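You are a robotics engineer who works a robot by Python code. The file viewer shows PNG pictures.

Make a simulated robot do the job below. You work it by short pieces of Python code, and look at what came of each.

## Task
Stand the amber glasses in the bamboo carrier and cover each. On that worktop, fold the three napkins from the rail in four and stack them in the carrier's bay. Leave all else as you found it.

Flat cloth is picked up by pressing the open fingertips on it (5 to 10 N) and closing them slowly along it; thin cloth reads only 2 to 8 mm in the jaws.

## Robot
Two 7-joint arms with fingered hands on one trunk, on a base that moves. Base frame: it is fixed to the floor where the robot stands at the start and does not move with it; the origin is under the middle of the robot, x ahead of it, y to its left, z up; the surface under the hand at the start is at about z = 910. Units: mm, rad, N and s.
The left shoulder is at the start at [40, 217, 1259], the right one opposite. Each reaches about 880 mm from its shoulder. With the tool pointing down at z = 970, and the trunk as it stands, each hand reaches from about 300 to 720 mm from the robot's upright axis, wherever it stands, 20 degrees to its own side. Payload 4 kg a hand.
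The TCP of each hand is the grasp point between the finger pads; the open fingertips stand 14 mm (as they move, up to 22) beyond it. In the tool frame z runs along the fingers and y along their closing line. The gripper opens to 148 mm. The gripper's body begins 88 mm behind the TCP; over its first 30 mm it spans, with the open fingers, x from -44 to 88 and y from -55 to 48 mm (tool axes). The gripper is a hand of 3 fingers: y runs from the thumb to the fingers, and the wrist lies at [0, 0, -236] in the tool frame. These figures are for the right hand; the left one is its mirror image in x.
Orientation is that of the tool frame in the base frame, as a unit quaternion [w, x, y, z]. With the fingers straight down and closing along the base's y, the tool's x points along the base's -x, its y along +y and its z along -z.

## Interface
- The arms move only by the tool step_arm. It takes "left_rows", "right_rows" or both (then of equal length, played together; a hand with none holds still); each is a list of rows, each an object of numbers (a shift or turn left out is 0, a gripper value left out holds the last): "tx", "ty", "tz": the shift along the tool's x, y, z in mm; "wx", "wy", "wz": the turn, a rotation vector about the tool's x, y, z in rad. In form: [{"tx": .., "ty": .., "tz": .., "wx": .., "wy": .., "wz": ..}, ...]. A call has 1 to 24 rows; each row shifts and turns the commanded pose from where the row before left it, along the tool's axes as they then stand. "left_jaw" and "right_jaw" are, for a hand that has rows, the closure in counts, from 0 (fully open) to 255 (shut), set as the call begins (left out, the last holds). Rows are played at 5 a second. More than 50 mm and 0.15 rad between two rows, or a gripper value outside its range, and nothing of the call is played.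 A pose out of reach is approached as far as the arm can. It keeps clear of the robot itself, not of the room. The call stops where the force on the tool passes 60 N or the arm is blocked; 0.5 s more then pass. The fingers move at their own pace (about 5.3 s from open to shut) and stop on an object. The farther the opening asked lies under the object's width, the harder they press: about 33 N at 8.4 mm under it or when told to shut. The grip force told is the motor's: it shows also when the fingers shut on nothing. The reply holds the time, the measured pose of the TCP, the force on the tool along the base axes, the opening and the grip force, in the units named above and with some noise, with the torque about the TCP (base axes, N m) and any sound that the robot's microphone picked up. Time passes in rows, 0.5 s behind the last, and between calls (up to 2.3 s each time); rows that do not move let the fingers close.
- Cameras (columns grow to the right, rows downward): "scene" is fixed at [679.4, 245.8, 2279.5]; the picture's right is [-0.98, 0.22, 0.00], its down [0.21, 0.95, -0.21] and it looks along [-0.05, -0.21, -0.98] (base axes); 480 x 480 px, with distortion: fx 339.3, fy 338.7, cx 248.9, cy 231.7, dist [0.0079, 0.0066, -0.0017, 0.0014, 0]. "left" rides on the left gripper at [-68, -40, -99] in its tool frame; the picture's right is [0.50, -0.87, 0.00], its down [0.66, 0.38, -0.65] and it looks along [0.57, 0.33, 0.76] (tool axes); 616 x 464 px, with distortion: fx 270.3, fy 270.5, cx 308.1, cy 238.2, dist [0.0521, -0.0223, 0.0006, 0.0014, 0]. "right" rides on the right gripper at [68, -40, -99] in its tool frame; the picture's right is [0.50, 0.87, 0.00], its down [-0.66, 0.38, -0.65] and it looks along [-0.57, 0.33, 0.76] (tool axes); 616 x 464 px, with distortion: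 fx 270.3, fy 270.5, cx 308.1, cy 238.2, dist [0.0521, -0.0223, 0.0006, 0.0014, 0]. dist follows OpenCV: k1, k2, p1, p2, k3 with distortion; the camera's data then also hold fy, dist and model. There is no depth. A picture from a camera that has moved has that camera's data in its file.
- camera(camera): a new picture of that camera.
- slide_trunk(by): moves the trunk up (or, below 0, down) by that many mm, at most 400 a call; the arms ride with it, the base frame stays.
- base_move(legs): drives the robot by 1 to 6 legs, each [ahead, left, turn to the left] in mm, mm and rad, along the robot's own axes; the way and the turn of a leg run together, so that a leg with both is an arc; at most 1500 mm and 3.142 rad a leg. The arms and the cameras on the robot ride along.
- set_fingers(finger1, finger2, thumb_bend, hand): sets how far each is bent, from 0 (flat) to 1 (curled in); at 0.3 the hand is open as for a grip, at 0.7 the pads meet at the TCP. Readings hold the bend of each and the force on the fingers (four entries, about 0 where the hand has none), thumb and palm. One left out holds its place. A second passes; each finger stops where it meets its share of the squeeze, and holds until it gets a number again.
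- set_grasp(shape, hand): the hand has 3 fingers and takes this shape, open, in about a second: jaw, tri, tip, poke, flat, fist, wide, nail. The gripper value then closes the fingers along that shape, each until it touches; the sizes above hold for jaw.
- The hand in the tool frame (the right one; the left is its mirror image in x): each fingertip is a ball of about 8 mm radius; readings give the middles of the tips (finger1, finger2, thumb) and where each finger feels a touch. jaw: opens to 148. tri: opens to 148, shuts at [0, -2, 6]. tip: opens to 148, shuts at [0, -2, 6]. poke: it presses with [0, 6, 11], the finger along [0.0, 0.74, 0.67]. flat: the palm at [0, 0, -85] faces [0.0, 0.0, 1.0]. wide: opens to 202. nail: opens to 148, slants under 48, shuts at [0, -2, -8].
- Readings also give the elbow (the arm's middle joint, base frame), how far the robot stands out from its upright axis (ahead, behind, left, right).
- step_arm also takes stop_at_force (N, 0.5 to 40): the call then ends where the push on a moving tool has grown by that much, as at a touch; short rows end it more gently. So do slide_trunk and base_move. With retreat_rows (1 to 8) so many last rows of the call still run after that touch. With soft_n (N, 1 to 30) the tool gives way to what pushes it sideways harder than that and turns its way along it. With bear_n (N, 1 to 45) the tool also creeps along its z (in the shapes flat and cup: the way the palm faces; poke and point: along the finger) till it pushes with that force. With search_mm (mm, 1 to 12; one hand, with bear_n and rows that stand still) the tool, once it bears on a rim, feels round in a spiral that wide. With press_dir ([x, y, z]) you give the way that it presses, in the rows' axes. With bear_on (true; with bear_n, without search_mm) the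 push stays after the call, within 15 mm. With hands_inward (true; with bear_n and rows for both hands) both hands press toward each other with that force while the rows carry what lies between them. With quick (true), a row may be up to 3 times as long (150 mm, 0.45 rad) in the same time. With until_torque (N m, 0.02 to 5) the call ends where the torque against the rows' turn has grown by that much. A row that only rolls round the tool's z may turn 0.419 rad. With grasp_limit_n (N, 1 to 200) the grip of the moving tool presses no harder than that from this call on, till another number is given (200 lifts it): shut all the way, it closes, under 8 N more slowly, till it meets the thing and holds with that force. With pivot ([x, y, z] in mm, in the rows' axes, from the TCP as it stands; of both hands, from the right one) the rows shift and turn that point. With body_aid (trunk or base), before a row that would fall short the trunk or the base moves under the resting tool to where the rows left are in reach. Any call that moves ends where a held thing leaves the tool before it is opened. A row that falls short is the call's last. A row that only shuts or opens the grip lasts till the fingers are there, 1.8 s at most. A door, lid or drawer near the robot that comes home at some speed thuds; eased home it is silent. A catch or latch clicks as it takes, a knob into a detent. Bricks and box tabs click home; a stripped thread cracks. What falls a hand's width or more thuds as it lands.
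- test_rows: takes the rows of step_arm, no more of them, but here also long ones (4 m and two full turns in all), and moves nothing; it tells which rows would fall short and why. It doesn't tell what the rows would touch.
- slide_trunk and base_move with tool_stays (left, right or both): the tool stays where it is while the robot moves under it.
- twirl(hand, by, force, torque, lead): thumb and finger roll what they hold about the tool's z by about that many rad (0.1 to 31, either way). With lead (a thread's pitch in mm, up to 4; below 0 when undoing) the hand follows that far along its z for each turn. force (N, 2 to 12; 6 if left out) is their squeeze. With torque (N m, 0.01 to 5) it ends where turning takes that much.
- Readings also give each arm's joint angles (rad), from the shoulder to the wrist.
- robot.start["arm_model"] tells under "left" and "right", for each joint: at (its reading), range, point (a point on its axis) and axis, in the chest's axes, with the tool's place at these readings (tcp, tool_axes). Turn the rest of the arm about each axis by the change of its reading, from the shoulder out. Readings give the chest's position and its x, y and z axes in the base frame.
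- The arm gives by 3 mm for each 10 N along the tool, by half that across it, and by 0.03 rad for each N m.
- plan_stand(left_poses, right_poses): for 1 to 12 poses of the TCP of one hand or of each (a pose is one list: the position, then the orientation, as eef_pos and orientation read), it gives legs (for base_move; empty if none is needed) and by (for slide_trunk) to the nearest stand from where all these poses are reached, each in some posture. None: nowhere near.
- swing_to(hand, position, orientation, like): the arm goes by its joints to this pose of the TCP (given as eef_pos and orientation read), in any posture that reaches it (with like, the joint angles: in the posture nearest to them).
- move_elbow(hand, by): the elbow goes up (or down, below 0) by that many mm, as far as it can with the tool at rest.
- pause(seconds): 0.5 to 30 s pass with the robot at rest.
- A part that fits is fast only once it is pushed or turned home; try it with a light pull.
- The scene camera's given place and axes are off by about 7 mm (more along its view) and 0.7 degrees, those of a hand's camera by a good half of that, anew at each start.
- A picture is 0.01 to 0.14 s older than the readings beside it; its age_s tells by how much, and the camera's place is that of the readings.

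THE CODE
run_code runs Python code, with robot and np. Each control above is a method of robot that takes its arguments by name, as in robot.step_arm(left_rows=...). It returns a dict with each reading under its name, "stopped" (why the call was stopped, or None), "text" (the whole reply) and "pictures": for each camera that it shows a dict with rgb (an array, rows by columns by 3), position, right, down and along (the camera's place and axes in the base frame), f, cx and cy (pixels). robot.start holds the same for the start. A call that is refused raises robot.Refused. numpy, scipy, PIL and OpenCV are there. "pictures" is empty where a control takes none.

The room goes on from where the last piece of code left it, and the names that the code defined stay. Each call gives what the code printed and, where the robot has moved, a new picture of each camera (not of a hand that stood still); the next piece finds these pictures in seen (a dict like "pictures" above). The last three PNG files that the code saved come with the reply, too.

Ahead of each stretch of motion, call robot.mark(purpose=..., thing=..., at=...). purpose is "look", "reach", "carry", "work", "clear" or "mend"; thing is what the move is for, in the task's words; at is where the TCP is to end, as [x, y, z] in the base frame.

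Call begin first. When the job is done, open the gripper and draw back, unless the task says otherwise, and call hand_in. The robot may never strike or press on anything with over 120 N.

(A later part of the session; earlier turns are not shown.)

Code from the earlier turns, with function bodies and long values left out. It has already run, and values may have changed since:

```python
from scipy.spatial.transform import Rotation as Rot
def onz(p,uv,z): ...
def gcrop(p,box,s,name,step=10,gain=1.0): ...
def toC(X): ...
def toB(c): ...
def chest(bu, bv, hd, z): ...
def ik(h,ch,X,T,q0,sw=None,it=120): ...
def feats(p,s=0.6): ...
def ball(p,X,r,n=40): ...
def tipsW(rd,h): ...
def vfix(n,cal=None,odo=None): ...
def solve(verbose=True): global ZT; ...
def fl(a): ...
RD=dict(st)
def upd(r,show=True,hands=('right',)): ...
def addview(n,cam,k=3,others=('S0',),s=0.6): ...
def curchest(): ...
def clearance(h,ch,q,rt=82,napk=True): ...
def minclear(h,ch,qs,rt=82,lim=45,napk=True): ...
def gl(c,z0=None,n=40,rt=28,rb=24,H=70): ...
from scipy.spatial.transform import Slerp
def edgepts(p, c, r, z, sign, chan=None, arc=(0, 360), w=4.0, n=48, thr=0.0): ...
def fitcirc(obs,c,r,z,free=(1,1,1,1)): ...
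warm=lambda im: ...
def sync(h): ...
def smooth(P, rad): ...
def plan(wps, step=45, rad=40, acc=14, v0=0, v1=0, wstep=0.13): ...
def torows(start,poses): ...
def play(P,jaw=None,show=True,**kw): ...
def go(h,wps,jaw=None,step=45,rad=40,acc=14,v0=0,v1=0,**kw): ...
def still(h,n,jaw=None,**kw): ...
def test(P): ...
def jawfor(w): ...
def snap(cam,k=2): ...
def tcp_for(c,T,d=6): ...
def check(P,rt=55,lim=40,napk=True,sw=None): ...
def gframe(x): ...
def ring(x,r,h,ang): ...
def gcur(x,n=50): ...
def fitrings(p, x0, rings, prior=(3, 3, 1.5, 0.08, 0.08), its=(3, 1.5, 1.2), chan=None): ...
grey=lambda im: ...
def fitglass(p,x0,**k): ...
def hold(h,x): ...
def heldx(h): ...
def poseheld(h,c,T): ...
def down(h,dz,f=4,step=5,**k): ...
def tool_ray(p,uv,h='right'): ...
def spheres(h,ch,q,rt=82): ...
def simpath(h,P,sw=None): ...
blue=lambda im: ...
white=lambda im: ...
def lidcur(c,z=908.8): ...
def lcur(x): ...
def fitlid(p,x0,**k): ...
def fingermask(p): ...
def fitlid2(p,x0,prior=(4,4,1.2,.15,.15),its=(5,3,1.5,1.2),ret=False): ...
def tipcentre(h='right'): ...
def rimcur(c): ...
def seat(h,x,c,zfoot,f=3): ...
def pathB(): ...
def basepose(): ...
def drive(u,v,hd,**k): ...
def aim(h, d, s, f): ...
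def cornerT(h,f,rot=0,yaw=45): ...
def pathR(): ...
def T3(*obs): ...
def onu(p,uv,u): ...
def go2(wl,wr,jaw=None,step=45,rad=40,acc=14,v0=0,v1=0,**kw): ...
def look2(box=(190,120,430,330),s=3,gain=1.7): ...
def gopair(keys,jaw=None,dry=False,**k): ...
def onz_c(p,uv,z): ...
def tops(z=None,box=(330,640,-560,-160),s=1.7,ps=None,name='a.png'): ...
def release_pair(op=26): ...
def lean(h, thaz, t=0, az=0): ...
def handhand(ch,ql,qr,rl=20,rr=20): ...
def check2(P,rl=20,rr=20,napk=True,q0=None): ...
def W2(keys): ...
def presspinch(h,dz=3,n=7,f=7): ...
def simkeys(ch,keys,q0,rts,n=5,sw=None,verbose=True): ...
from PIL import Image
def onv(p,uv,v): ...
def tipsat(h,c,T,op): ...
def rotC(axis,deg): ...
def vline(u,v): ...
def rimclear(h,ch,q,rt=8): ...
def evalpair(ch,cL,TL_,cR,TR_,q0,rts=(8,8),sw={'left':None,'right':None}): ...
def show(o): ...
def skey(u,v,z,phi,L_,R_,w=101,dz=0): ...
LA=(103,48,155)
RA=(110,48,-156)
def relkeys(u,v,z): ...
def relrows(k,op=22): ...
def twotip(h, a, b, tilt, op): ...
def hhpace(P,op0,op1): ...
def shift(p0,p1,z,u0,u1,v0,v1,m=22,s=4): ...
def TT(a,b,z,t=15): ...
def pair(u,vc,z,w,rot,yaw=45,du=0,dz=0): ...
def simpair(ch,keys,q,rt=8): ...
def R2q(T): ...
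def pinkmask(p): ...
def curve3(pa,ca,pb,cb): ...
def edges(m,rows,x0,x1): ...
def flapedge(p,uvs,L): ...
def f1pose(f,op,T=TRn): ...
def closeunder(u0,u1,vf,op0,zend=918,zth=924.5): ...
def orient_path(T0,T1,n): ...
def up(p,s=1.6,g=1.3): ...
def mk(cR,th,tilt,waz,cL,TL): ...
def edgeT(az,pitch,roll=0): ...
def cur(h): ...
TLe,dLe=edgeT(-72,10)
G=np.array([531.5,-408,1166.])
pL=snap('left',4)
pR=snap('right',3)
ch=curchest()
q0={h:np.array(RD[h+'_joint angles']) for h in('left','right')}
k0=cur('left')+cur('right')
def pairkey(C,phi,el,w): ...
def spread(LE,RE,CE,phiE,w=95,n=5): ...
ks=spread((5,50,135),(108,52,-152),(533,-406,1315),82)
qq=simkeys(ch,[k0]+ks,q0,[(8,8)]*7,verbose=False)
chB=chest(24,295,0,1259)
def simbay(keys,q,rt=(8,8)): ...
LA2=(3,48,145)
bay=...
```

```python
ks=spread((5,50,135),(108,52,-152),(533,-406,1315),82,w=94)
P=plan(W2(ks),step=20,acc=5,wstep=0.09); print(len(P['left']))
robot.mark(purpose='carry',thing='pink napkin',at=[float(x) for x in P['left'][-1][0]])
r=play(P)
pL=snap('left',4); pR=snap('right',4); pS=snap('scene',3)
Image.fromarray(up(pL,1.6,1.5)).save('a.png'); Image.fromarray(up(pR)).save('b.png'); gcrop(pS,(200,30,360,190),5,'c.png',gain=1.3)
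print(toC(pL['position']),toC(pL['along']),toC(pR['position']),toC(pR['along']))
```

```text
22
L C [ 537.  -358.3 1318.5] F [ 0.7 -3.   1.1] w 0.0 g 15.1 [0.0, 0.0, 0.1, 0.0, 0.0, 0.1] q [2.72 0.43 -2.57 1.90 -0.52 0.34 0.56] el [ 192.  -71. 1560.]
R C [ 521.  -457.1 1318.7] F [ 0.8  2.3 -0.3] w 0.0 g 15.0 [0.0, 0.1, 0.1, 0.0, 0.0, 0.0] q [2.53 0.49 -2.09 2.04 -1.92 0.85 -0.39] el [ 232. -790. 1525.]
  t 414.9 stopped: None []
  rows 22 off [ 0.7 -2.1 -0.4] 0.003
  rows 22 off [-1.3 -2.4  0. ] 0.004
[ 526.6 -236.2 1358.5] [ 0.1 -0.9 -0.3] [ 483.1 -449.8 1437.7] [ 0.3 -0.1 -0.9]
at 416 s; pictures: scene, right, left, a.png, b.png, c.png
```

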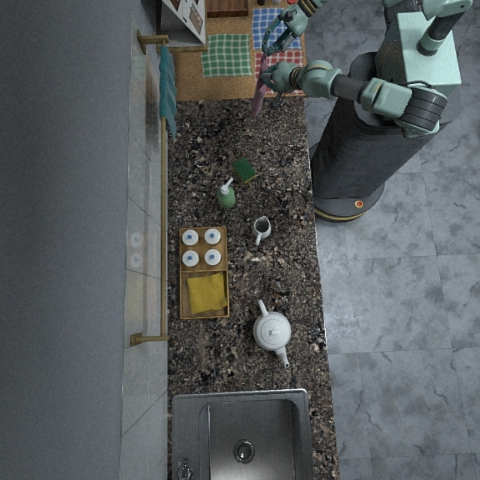

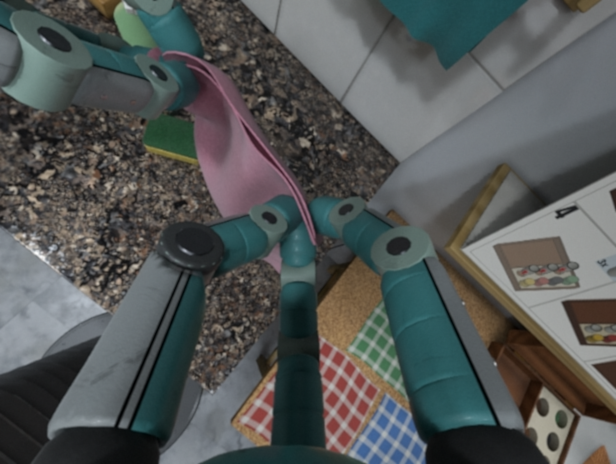

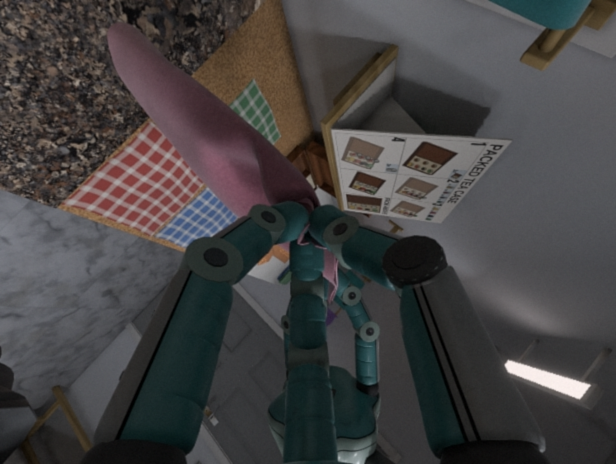

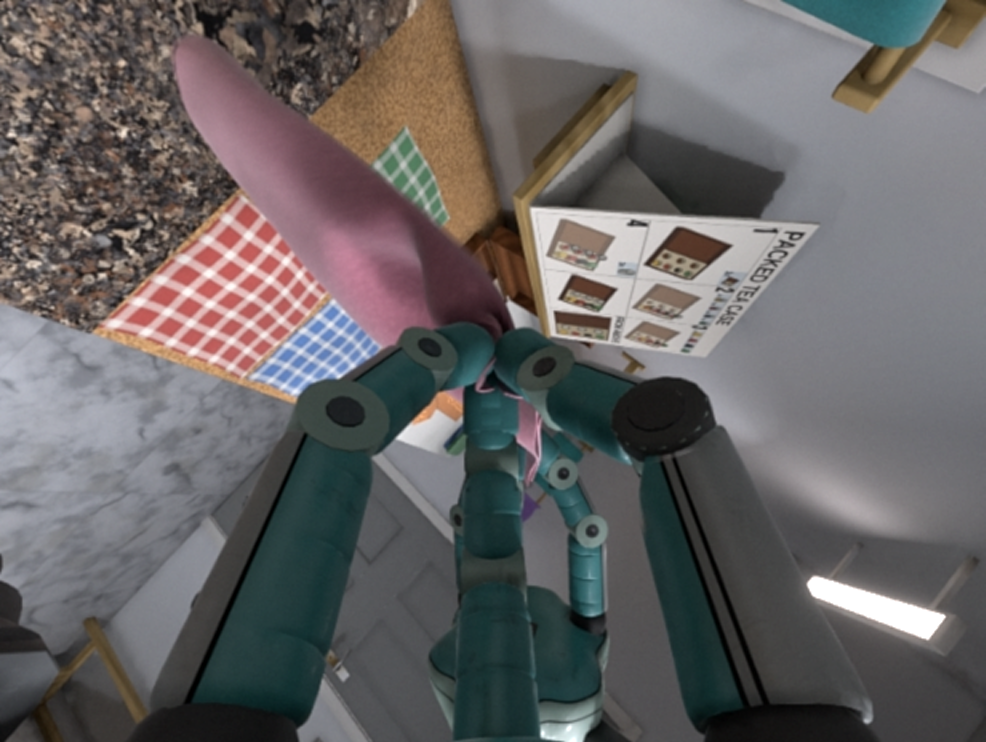

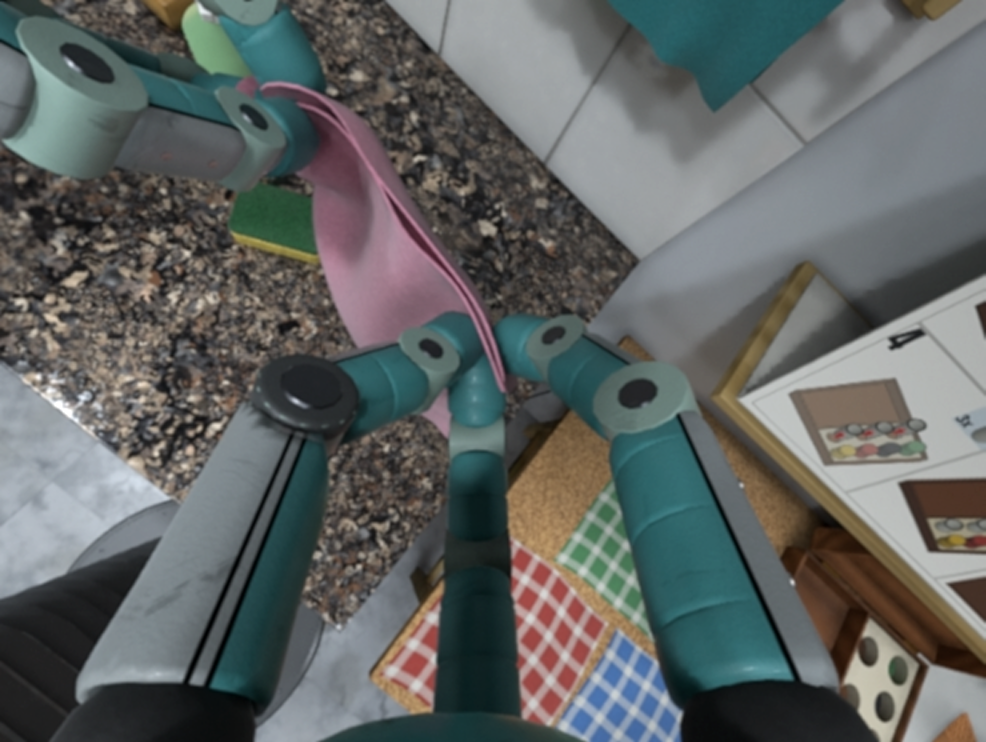

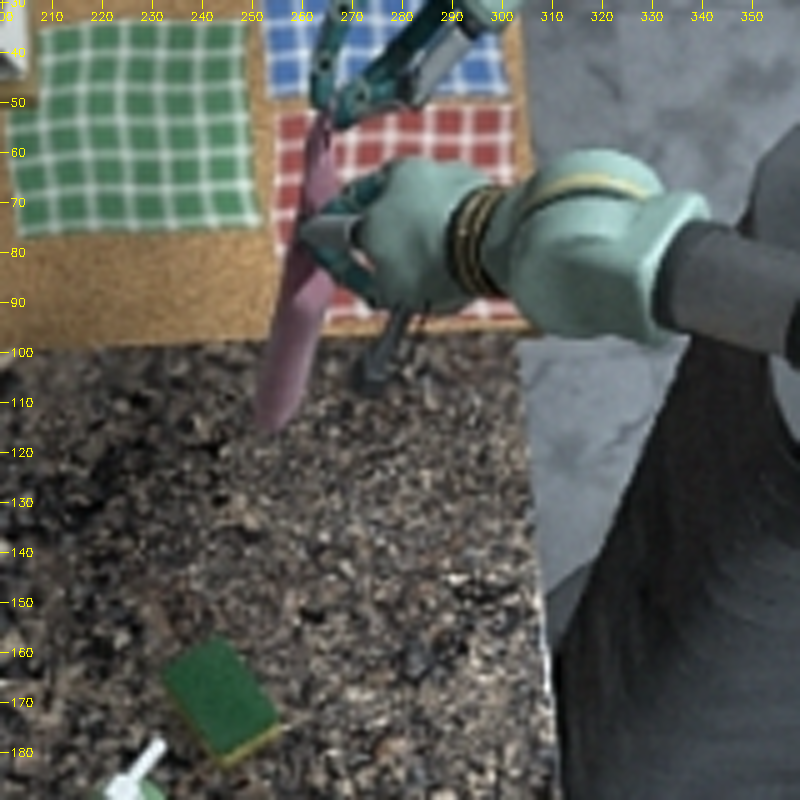

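```python
T3((pL,(117,27)),(pS,(254.5,115)))
print(toC(tipsW(RD,'left')).mean(0),toC(tipsW(RD,'right')).mean(0))
gcrop(pR,(130,20,350,300),3.4,'b.png',gain=1.5,step=20)
gcrop(pL,(270,170,360,320),6,'a.png',gain=2,step=10)
print(basepose())
```

```text
[ 566.4 -373.3 1067.2] [1.8 1.8]
[ 540.3 -362.6 1313.5] [ 526.2 -454.7 1314.7]
(np.float64(-9.741113836610866), np.float64(-422.87162437461103), np.float64(-0.47053609186789885))
at 416 s; pictures: b.png, a.png
```

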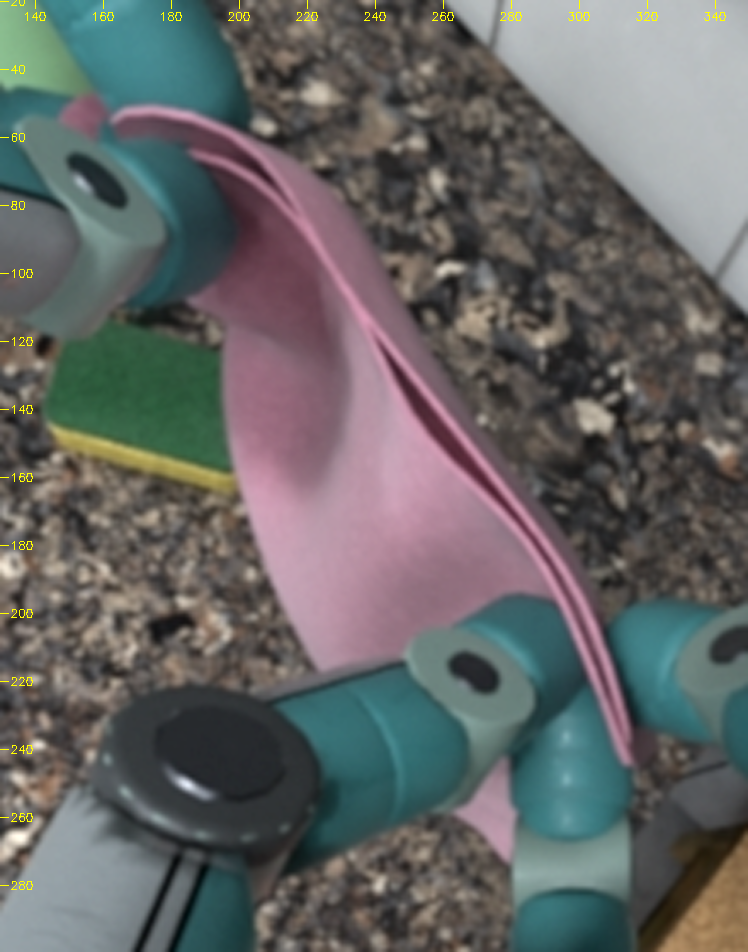

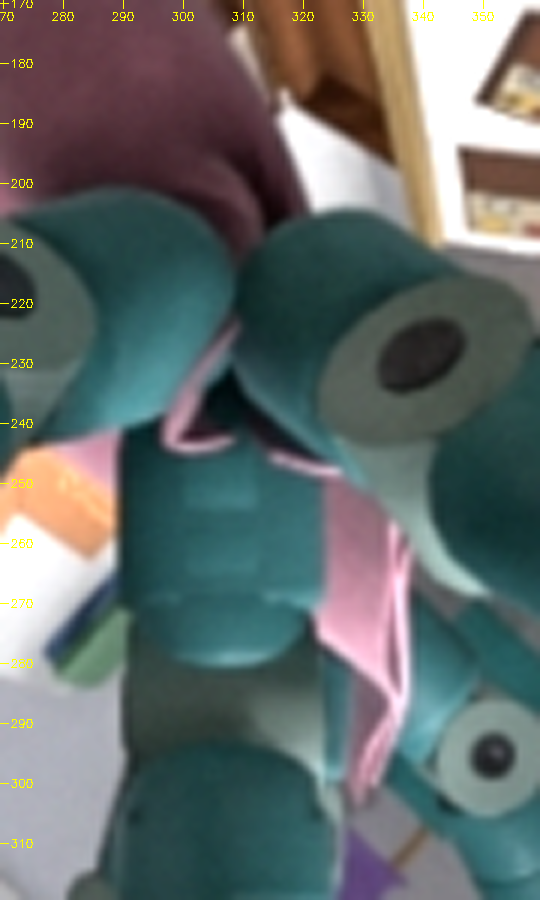

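```python
keys=[skey(655,312,1305,86,(4,49,140),(109,50,-154),94),skey(715,312,1225,90,(3,48,145),RA,94)]
robot.mark(purpose='carry',thing='pink napkin',at=[float(x) for x in W2(keys)['left'][-1][0]])
r=drive(24,295,0)
pL=snap('left',2); pR=snap('right',2); pS=snap('scene',2)
P=plan(W2(keys),step=25,acc=5,wstep=0.09); print(len(P['left'])); check2(P,8,8,False)
```

```text
L C [ 569.5  367.5 1318.7] F [ 0.9 -2.6  1.6] w 0.0 g 14.9 [0.0, 0.0, 0.0, 0.1, 0.0, 0.0] q [2.72 0.42 -2.57 1.89 -0.52 0.34 0.55] el [ 223.  652. 1560.]
R C [ 553.9  269.2 1319.2] F [0.9 2.5 0. ] w 0.0 g 14.6 [0.0, 0.1, 0.0, 0.0, 0.0, 0.1] q [2.53 0.49 -2.09 2.04 -1.92 0.85 -0.39] el [ 267.  -66. 1525.]
  t 421.1 stopped: None []
base [ 27.1 299.6   0.2]
13
left ik 0.7 [2.32 0.25 -2.55 1.45 -0.72 0.33 0.55] max|q7| 0.6 min q6 0.33 {}
right ik 0.2 [2.17 0.32 -2.17 1.50 -1.78 0.71 -0.79] max|q7| 0.79 min q6 0.71 {}
hands (23, 'fing', 'fing', 10)
at 422 s; pictures: scene, right, left
```

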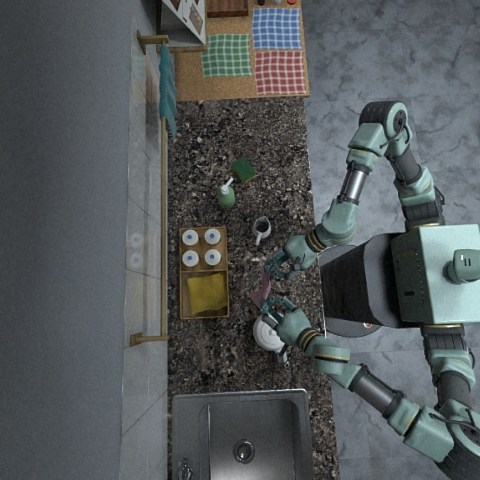

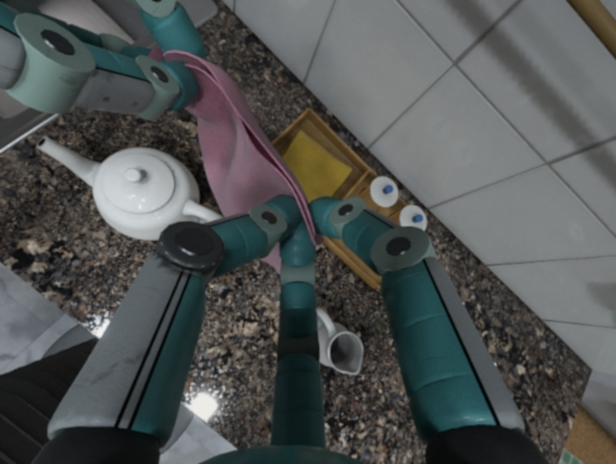

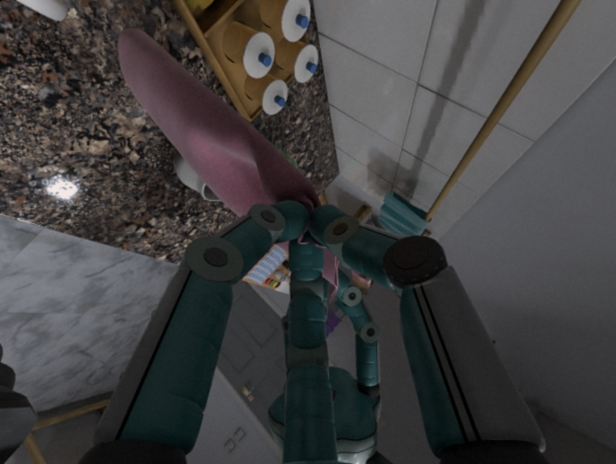

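```python
r=play(P)
pL=snap('left',4); pR=snap('right',4); pS=snap('scene',4)
gcrop(pL,(60,0,360,260),3.2,'a.png',gain=1.7,step=20); gcrop(pR,(130,20,400,320),3.2,'b.png',gain=1.4,step=20); gcrop(pS,(170,250,270,350),9,'c.png',gain=1.5)
print(toC(pL['position']),toC(pL['along']),toC(pR['position']),toC(pR['along']),toC(pS['position']))
```

```text
L C [ 712.   360.5 1228.7] F [ 1.  -2.6  1.6] w 0.0 g 15.4 [0.1, 0.0, 0.0, 0.0, 0.1, 0.1] q [2.22 0.39 -2.28 1.48 -1.32 0.53 0.88] el [ 351.  633. 1453.]
R C [ 711.9  262.4 1229.4] F [-0.3  1.9  0.5] w 0.0 g 14.8 [0.0, 0.1, 0.0, 0.0, 0.0, 0.1] q [2.19 0.33 -2.17 1.52 -1.81 0.71 -0.76] el [ 360.  -12. 1450.]
  t 427.5 stopped: None []
  rows 13 off [ 0.7 -1.1 -0.3] 0.004
  rows 13 off [ 1.  -0.8  0.4] 0.01
[ 694.2  474.9 1285.1] [ 0.1 -0.9 -0.4] [ 676.2  281.3 1348.1] [ 0.3 -0.2 -0.9] [ 623.   362.5 2286.4]
at 429 s; pictures: scene, right, left, a.png, b.png, c.png
```

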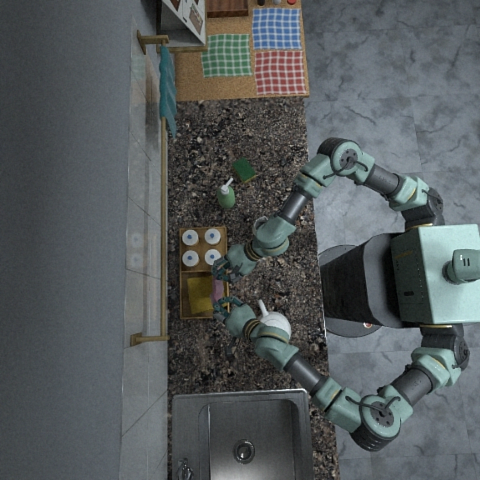

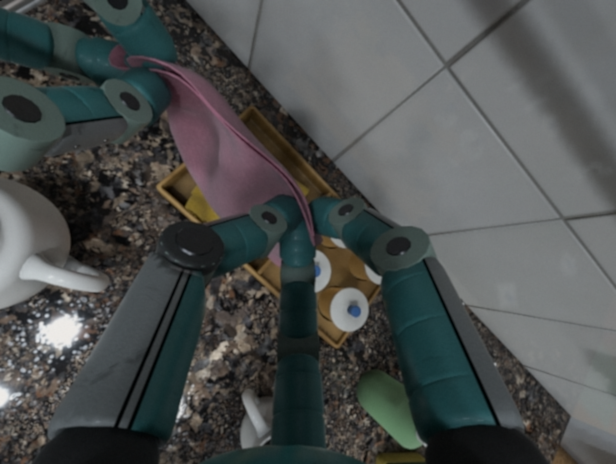

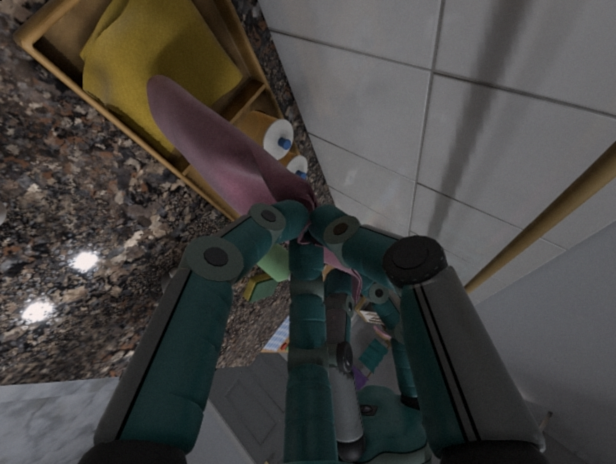

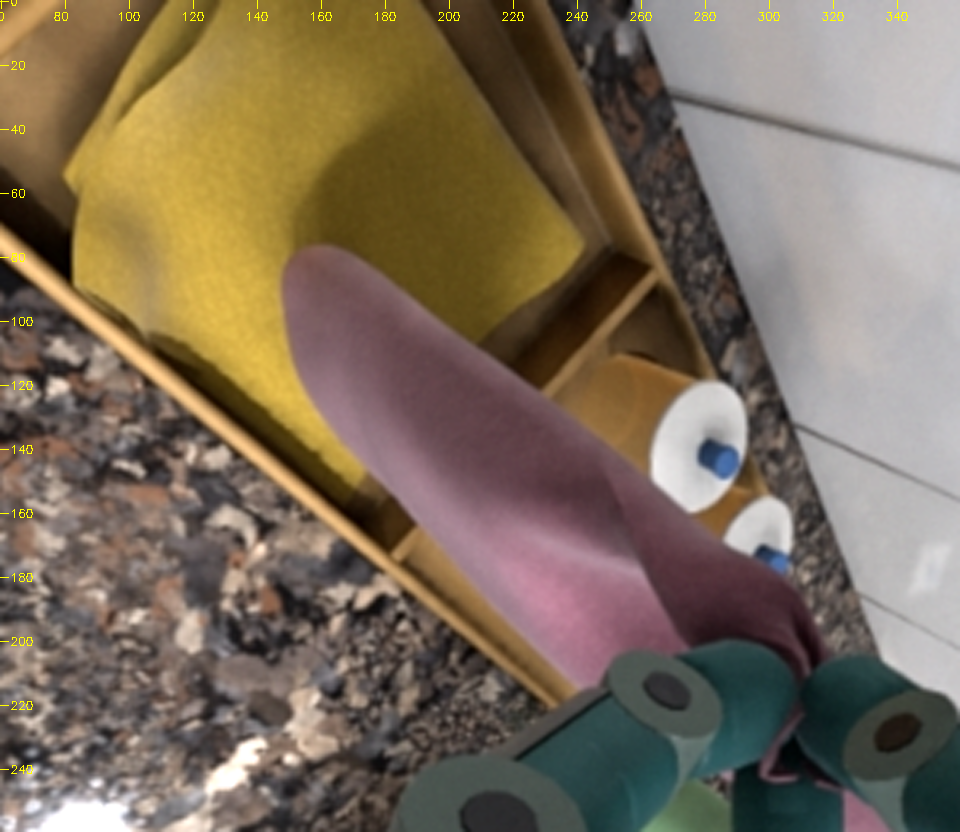

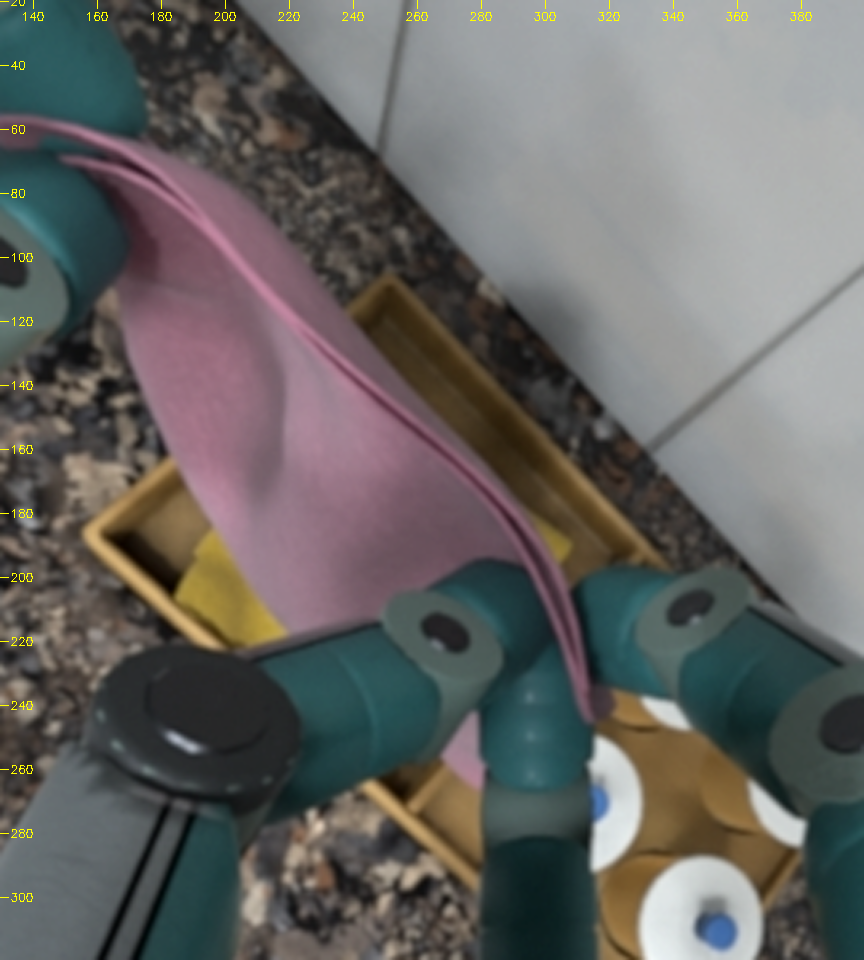

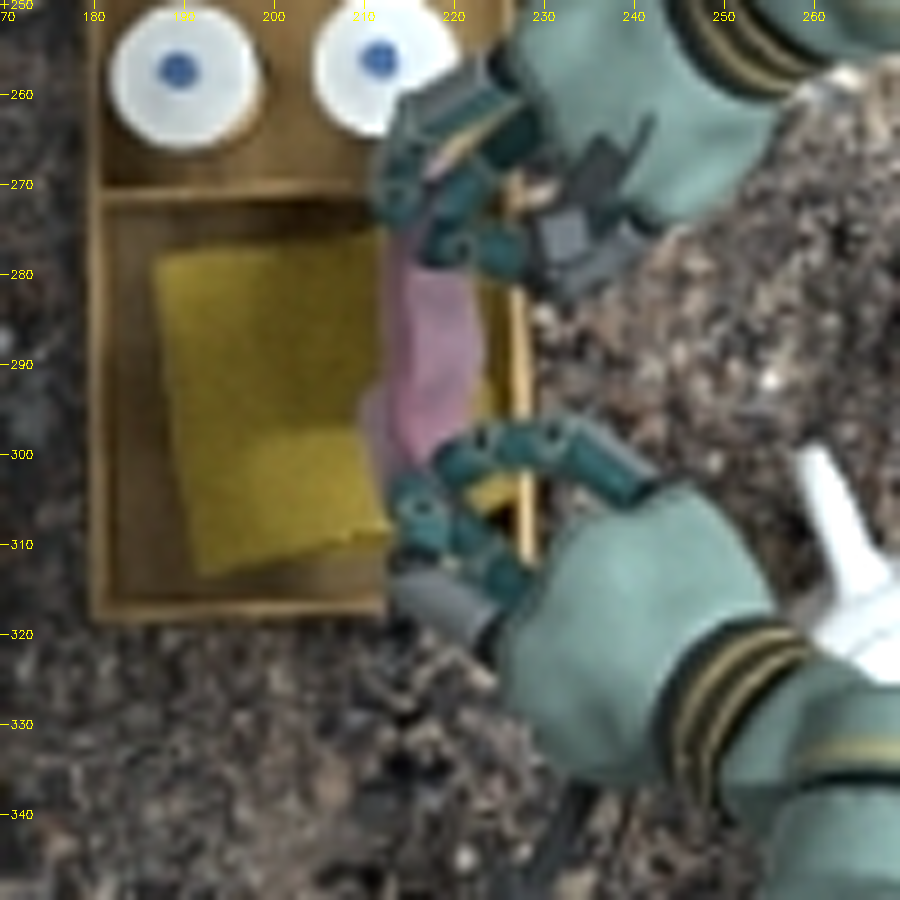

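```python
tl=toC(tipsW(RD,'left')).mean(0); tr=toC(tipsW(RD,'right')).mean(0); print(tl,tr)
for z in(945,955,965,980):
    a=toC(onz(pL,(158,77),z)); b=toC(onz(pR,(281,267),z)); c=toC(onz(pS,(210,296),z)); print(z,a,round(np.linalg.norm(a-tl)),b,round(np.linalg.norm(b-tr)),c)
curve3(pL,[(158,77),(148,92),(152,112),(165,140),(200,180),(238,212)],pR,[(170,110),(172,130),(185,170),(200,195),(218,218),(250,245),(268,256),(281,267)])
print([toC(onz(pS,uv,z)).round() for uv,z in[((223,288),1100),((222,282),1100),((209.5,296),1000),((212,303),1000),((212,275),1180)]])
gcrop(pR,(240,220,330,300),9,'b.png',gain=1.5,step=10)
```

```text
[ 716.5  357.7 1223. ] [ 716.8  264.7 1225. ]
945 [768.4 321.6 945. ] 285 [733.9 200.6 945. ] 288 [770.2 323.3 945. ]
955 [766.2 326.1 955. ] 274 [732.5 202.6 955. ] 277 [769.1 323.6 955. ]
965 [764.  330.6 965. ] 264 [731.  204.6 965. ] 267 [768.  323.9 965. ]
980 [760.8 337.4 980. ] 248 [728.9 207.6 980. ] 252 [766.3 324.4 980. ]
(158, 77) [172. 129.] [ 737.5  385.3 1086.4] 0.1
(148, 92) [180. 155.] [ 730.2  372.6 1062.9] 0.1
(152, 112) [274. 261.] [770.  170.2 685.5] 0.1
(165, 140) [234. 232.] [722.1 286.4 971.2] 0.0
(200, 180) [218. 218.] [ 708.1  304.5 1078. ] 0.2
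(238, 212) [256. 248.] [ 708.8  260.5 1096.5] 0.0
[array([ 708.,  303., 1100.]), array([ 711.,  282., 1100.]), array([ 766.,  325., 1000.]), array([ 757.,  351., 1000.]), array([ 736.,  263., 1180.])]
at 429 s; pictures: b.png
```

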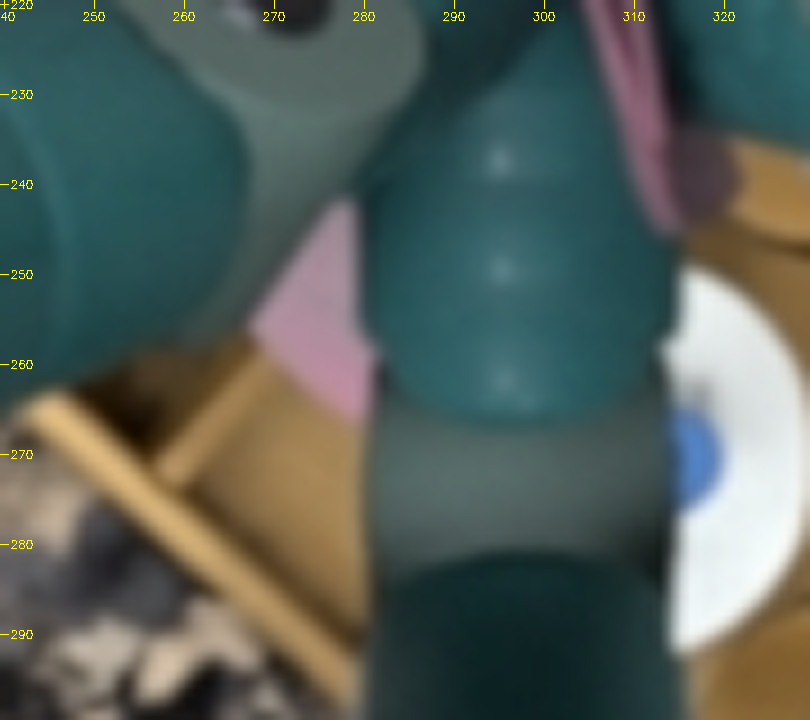

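```python
k=(np.array([701,364,1238.]),lean('left',8,37,134),np.array([712,272,1223.]),lean('right',110,46,-156))
P=plan(W2([k]),step=10,acc=4,wstep=0.05); print(len(P['left'])); check2(P,8,8,False)
robot.mark(purpose='carry',thing='pink napkin',at=[float(x) for x in P['left'][-1][0]])
r=play(P)
pL=snap('left',4); pR=snap('right',4); pS=snap('scene',4)
gcrop(pL,(60,0,360,260),3.2,'a.png',gain=1.7,step=20); gcrop(pR,(130,20,400,320),3.2,'b.png',gain=1.4,step=20); gcrop(pS,(170,250,270,350),9,'c.png',gain=1.5)
print(toC(pL['position']),toC(pR['position']))
```

```text
8
left ik 0.1 [2.16 0.36 -2.14 1.22 -1.10 0.98 0.51] max|q7| 0.85 min q6 0.55 {}
right ik 0.1 [2.18 0.30 -2.16 1.48 -1.74 0.75 -0.84] max|q7| 0.84 min q6 0.72 {}
hands (23, 'fing', 'fing', 0)
L C [ 698.9  365.2 1242.4] F [ 1.6 -2.8  0.4] w 0.0 g 14.7 [0.0, 0.0, 0.0, 0.0, 0.1, 0.0] q [2.16 0.37 -2.14 1.24 -1.11 0.98 0.51] el [ 362.  624. 1442.]
R C [ 708.8  269.5 1227. ] F [-0.1  1.7  0.1] w 0.0 g 15.1 [0.0, 0.0, 0.0, 0.1, 0.0, 0.0] q [2.19 0.30 -2.16 1.50 -1.75 0.75 -0.82] el [ 363.   -3. 1451.]
  t 431.0 stopped: None []
  rows 8 off [ 0.4 -1.4 -0.4] 0.005
  rows 8 off [ 0.8 -0.8 -0.2] 0.006
[ 694.7  480.7 1299.3] [ 677.9  290.1 1346.6]
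at 431 s; pictures: scene, right, left, a.png, b.png, c.png
```

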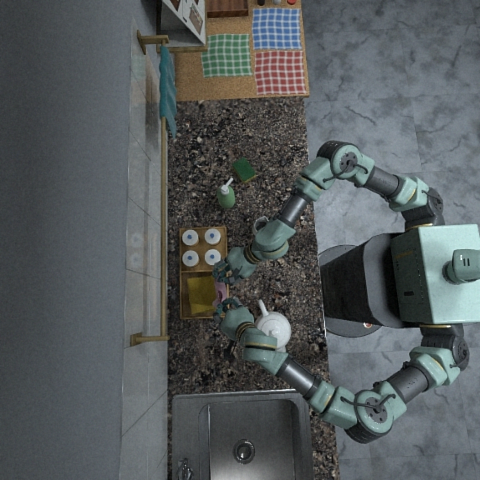

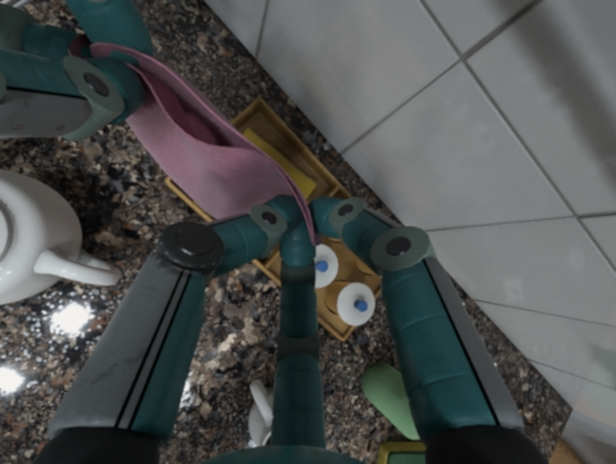

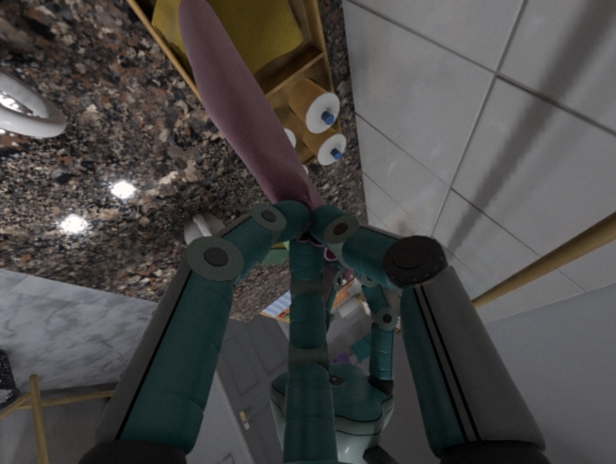

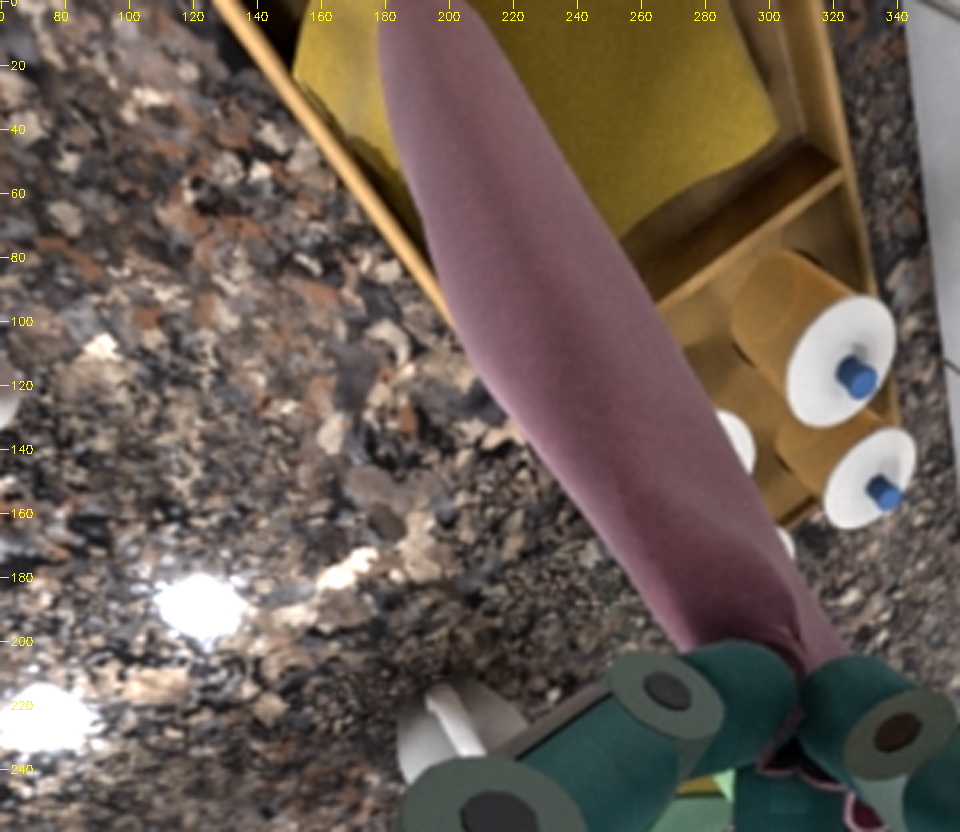

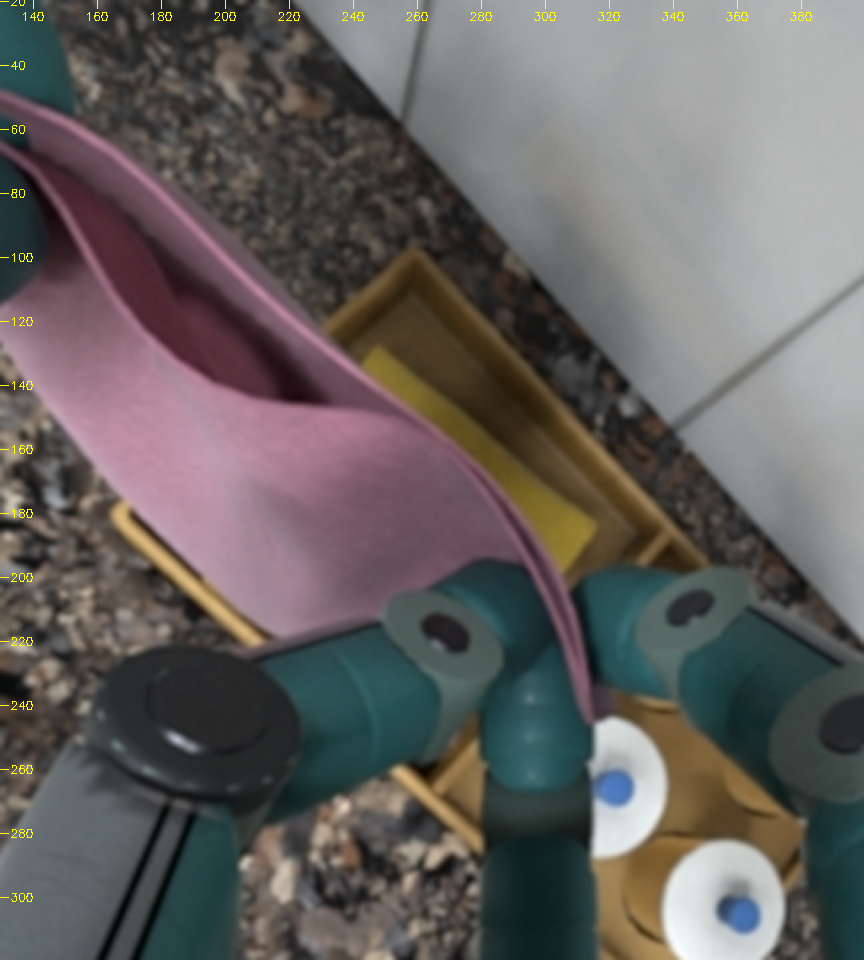

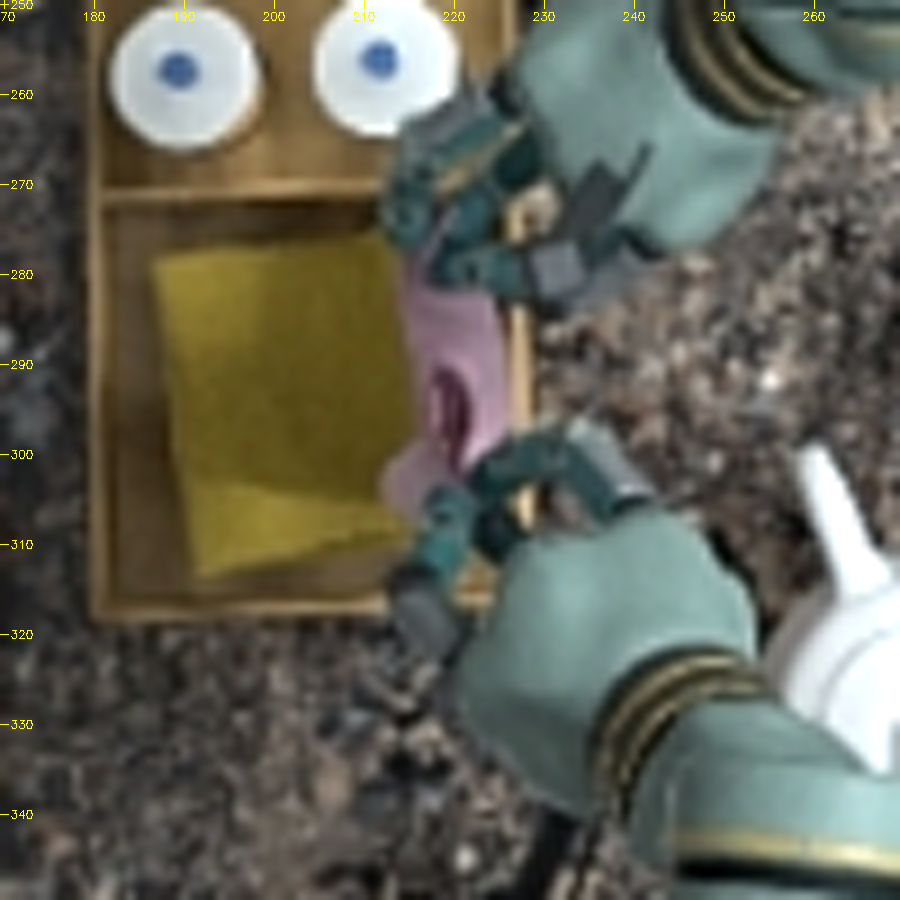

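```python
print([toC(onz(pL,uv,968)).round() for uv in[(178,3),(192,-3),(206,2)]],toC(onz(pS,(212,303),968)).round())
def kk(u,v,z,dz,du,L_,R_,w=94):
    wv=np.sqrt(w*w-dz*dz-du*du)
    return (np.array([u+du,v+wv/2,z+dz]),lean('left',*L_),np.array([u,v-wv/2,z]),lean('right',*R_))
keys=[kk(662,320,1218,17,-14,(8,37,134),(110,46,-156)),kk(640,320,1190,17,-14,(8,37,134),(110,46,-156)),kk(690,320,1182,17,-10,(8,38,135),(110,46,-156)),kk(750,320,1177,17,-4,(5,45,142),(110,48,-156)),kk(805,320,1163,16,0,(2,52,150),(107,51,-158))]
P=plan(W2(keys),step=20,acc=5,wstep=0.08,rad=20); print(len(P['left'])); check2(P,8,8,False); print(test(P)[:60])
```

```text
[array([736., 366., 968.]), array([750., 363., 968.]), array([760., 355., 968.])] [761. 351. 968.]
17
left ik 0.2 [1.96 0.29 -2.20 1.10 -1.29 0.49 0.65] max|q7| 0.83 min q6 0.49 {}
right ik 0.2 [1.93 0.19 -2.16 1.10 -1.72 0.59 -0.91] max|q7| 0.91 min q6 0.59 {}
hands (20, 'fing', 'fing', 16)
every row is in reach
left fingertips at the last pose, as n
at 431 s; pictures: scene
```

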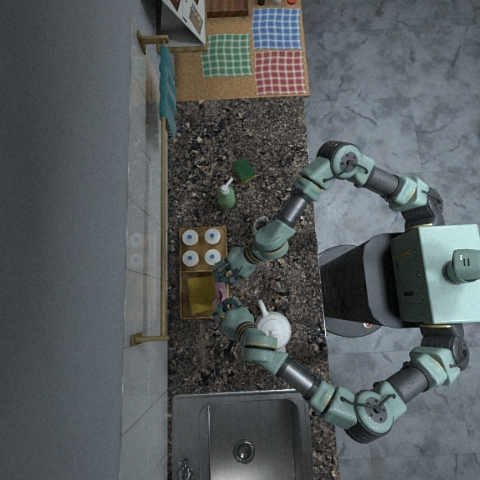

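```python
keys=[kk(658,320,1214,17,-14,(8,37,134),(110,46,-156)),kk(638,320,1180,17,-14,(8,37,134),(110,46,-156)),kk(690,320,1177,17,-10,(8,38,135),(110,46,-156)),kk(750,320,1174,17,-4,(5,45,142),(110,48,-156)),kk(805,320,1162,16,0,(2,52,150),(107,51,-158))]
P=plan(W2(keys),step=16,acc=4,wstep=0.07,rad=15); print(len(P['left']))
robot.mark(purpose='work',thing='pink napkin',at=[float(x) for x in P['left'][-1][0]])
r=play(P)
def look3(bl=(0,0,360,300),br=(100,20,420,340),bs=(170,250,270,350),k=4):
    global pL,pR,pS
    pL=snap('left',k); pR=snap('right',k); pS=snap('scene',k)
    gcrop(pL,bl,2.8,'a.png',gain=1.7,step=20); gcrop(pR,br,2.8,'b.png',gain=1.4,step=20); gcrop(pS,bs,9,'c.png',gain=1.5)
look3()
```

```text
21
L C [ 802.2  367.9 1181.5] F [ 1.1 -2.2  0.7] w 0.0 g 15.3 [0.1, 0.1, 0.0, 0.1, 0.0, 0.1] q [1.96 0.30 -2.19 1.12 -1.33 0.50 0.67] el [ 398.  601. 1381.]
R C [ 801.9  271.6 1165.8] F [-0.2  2.1  1.1] w 0.0 g 14.9 [0.0, 0.0, 0.0, 0.0, 0.0, 0.0] q [1.93 0.20 -2.15 1.13 -1.76 0.60 -0.89] el [ 407.   35. 1374.]
  t 435.9 stopped: None []
  rows 21 off [ 1.3 -0.8 -0.2] 0.004
  rows 21 off [ 1.3 -0.3  0. ] 0.005
at 437 s; pictures: scene, right, left, a.png, b.png, c.png
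```

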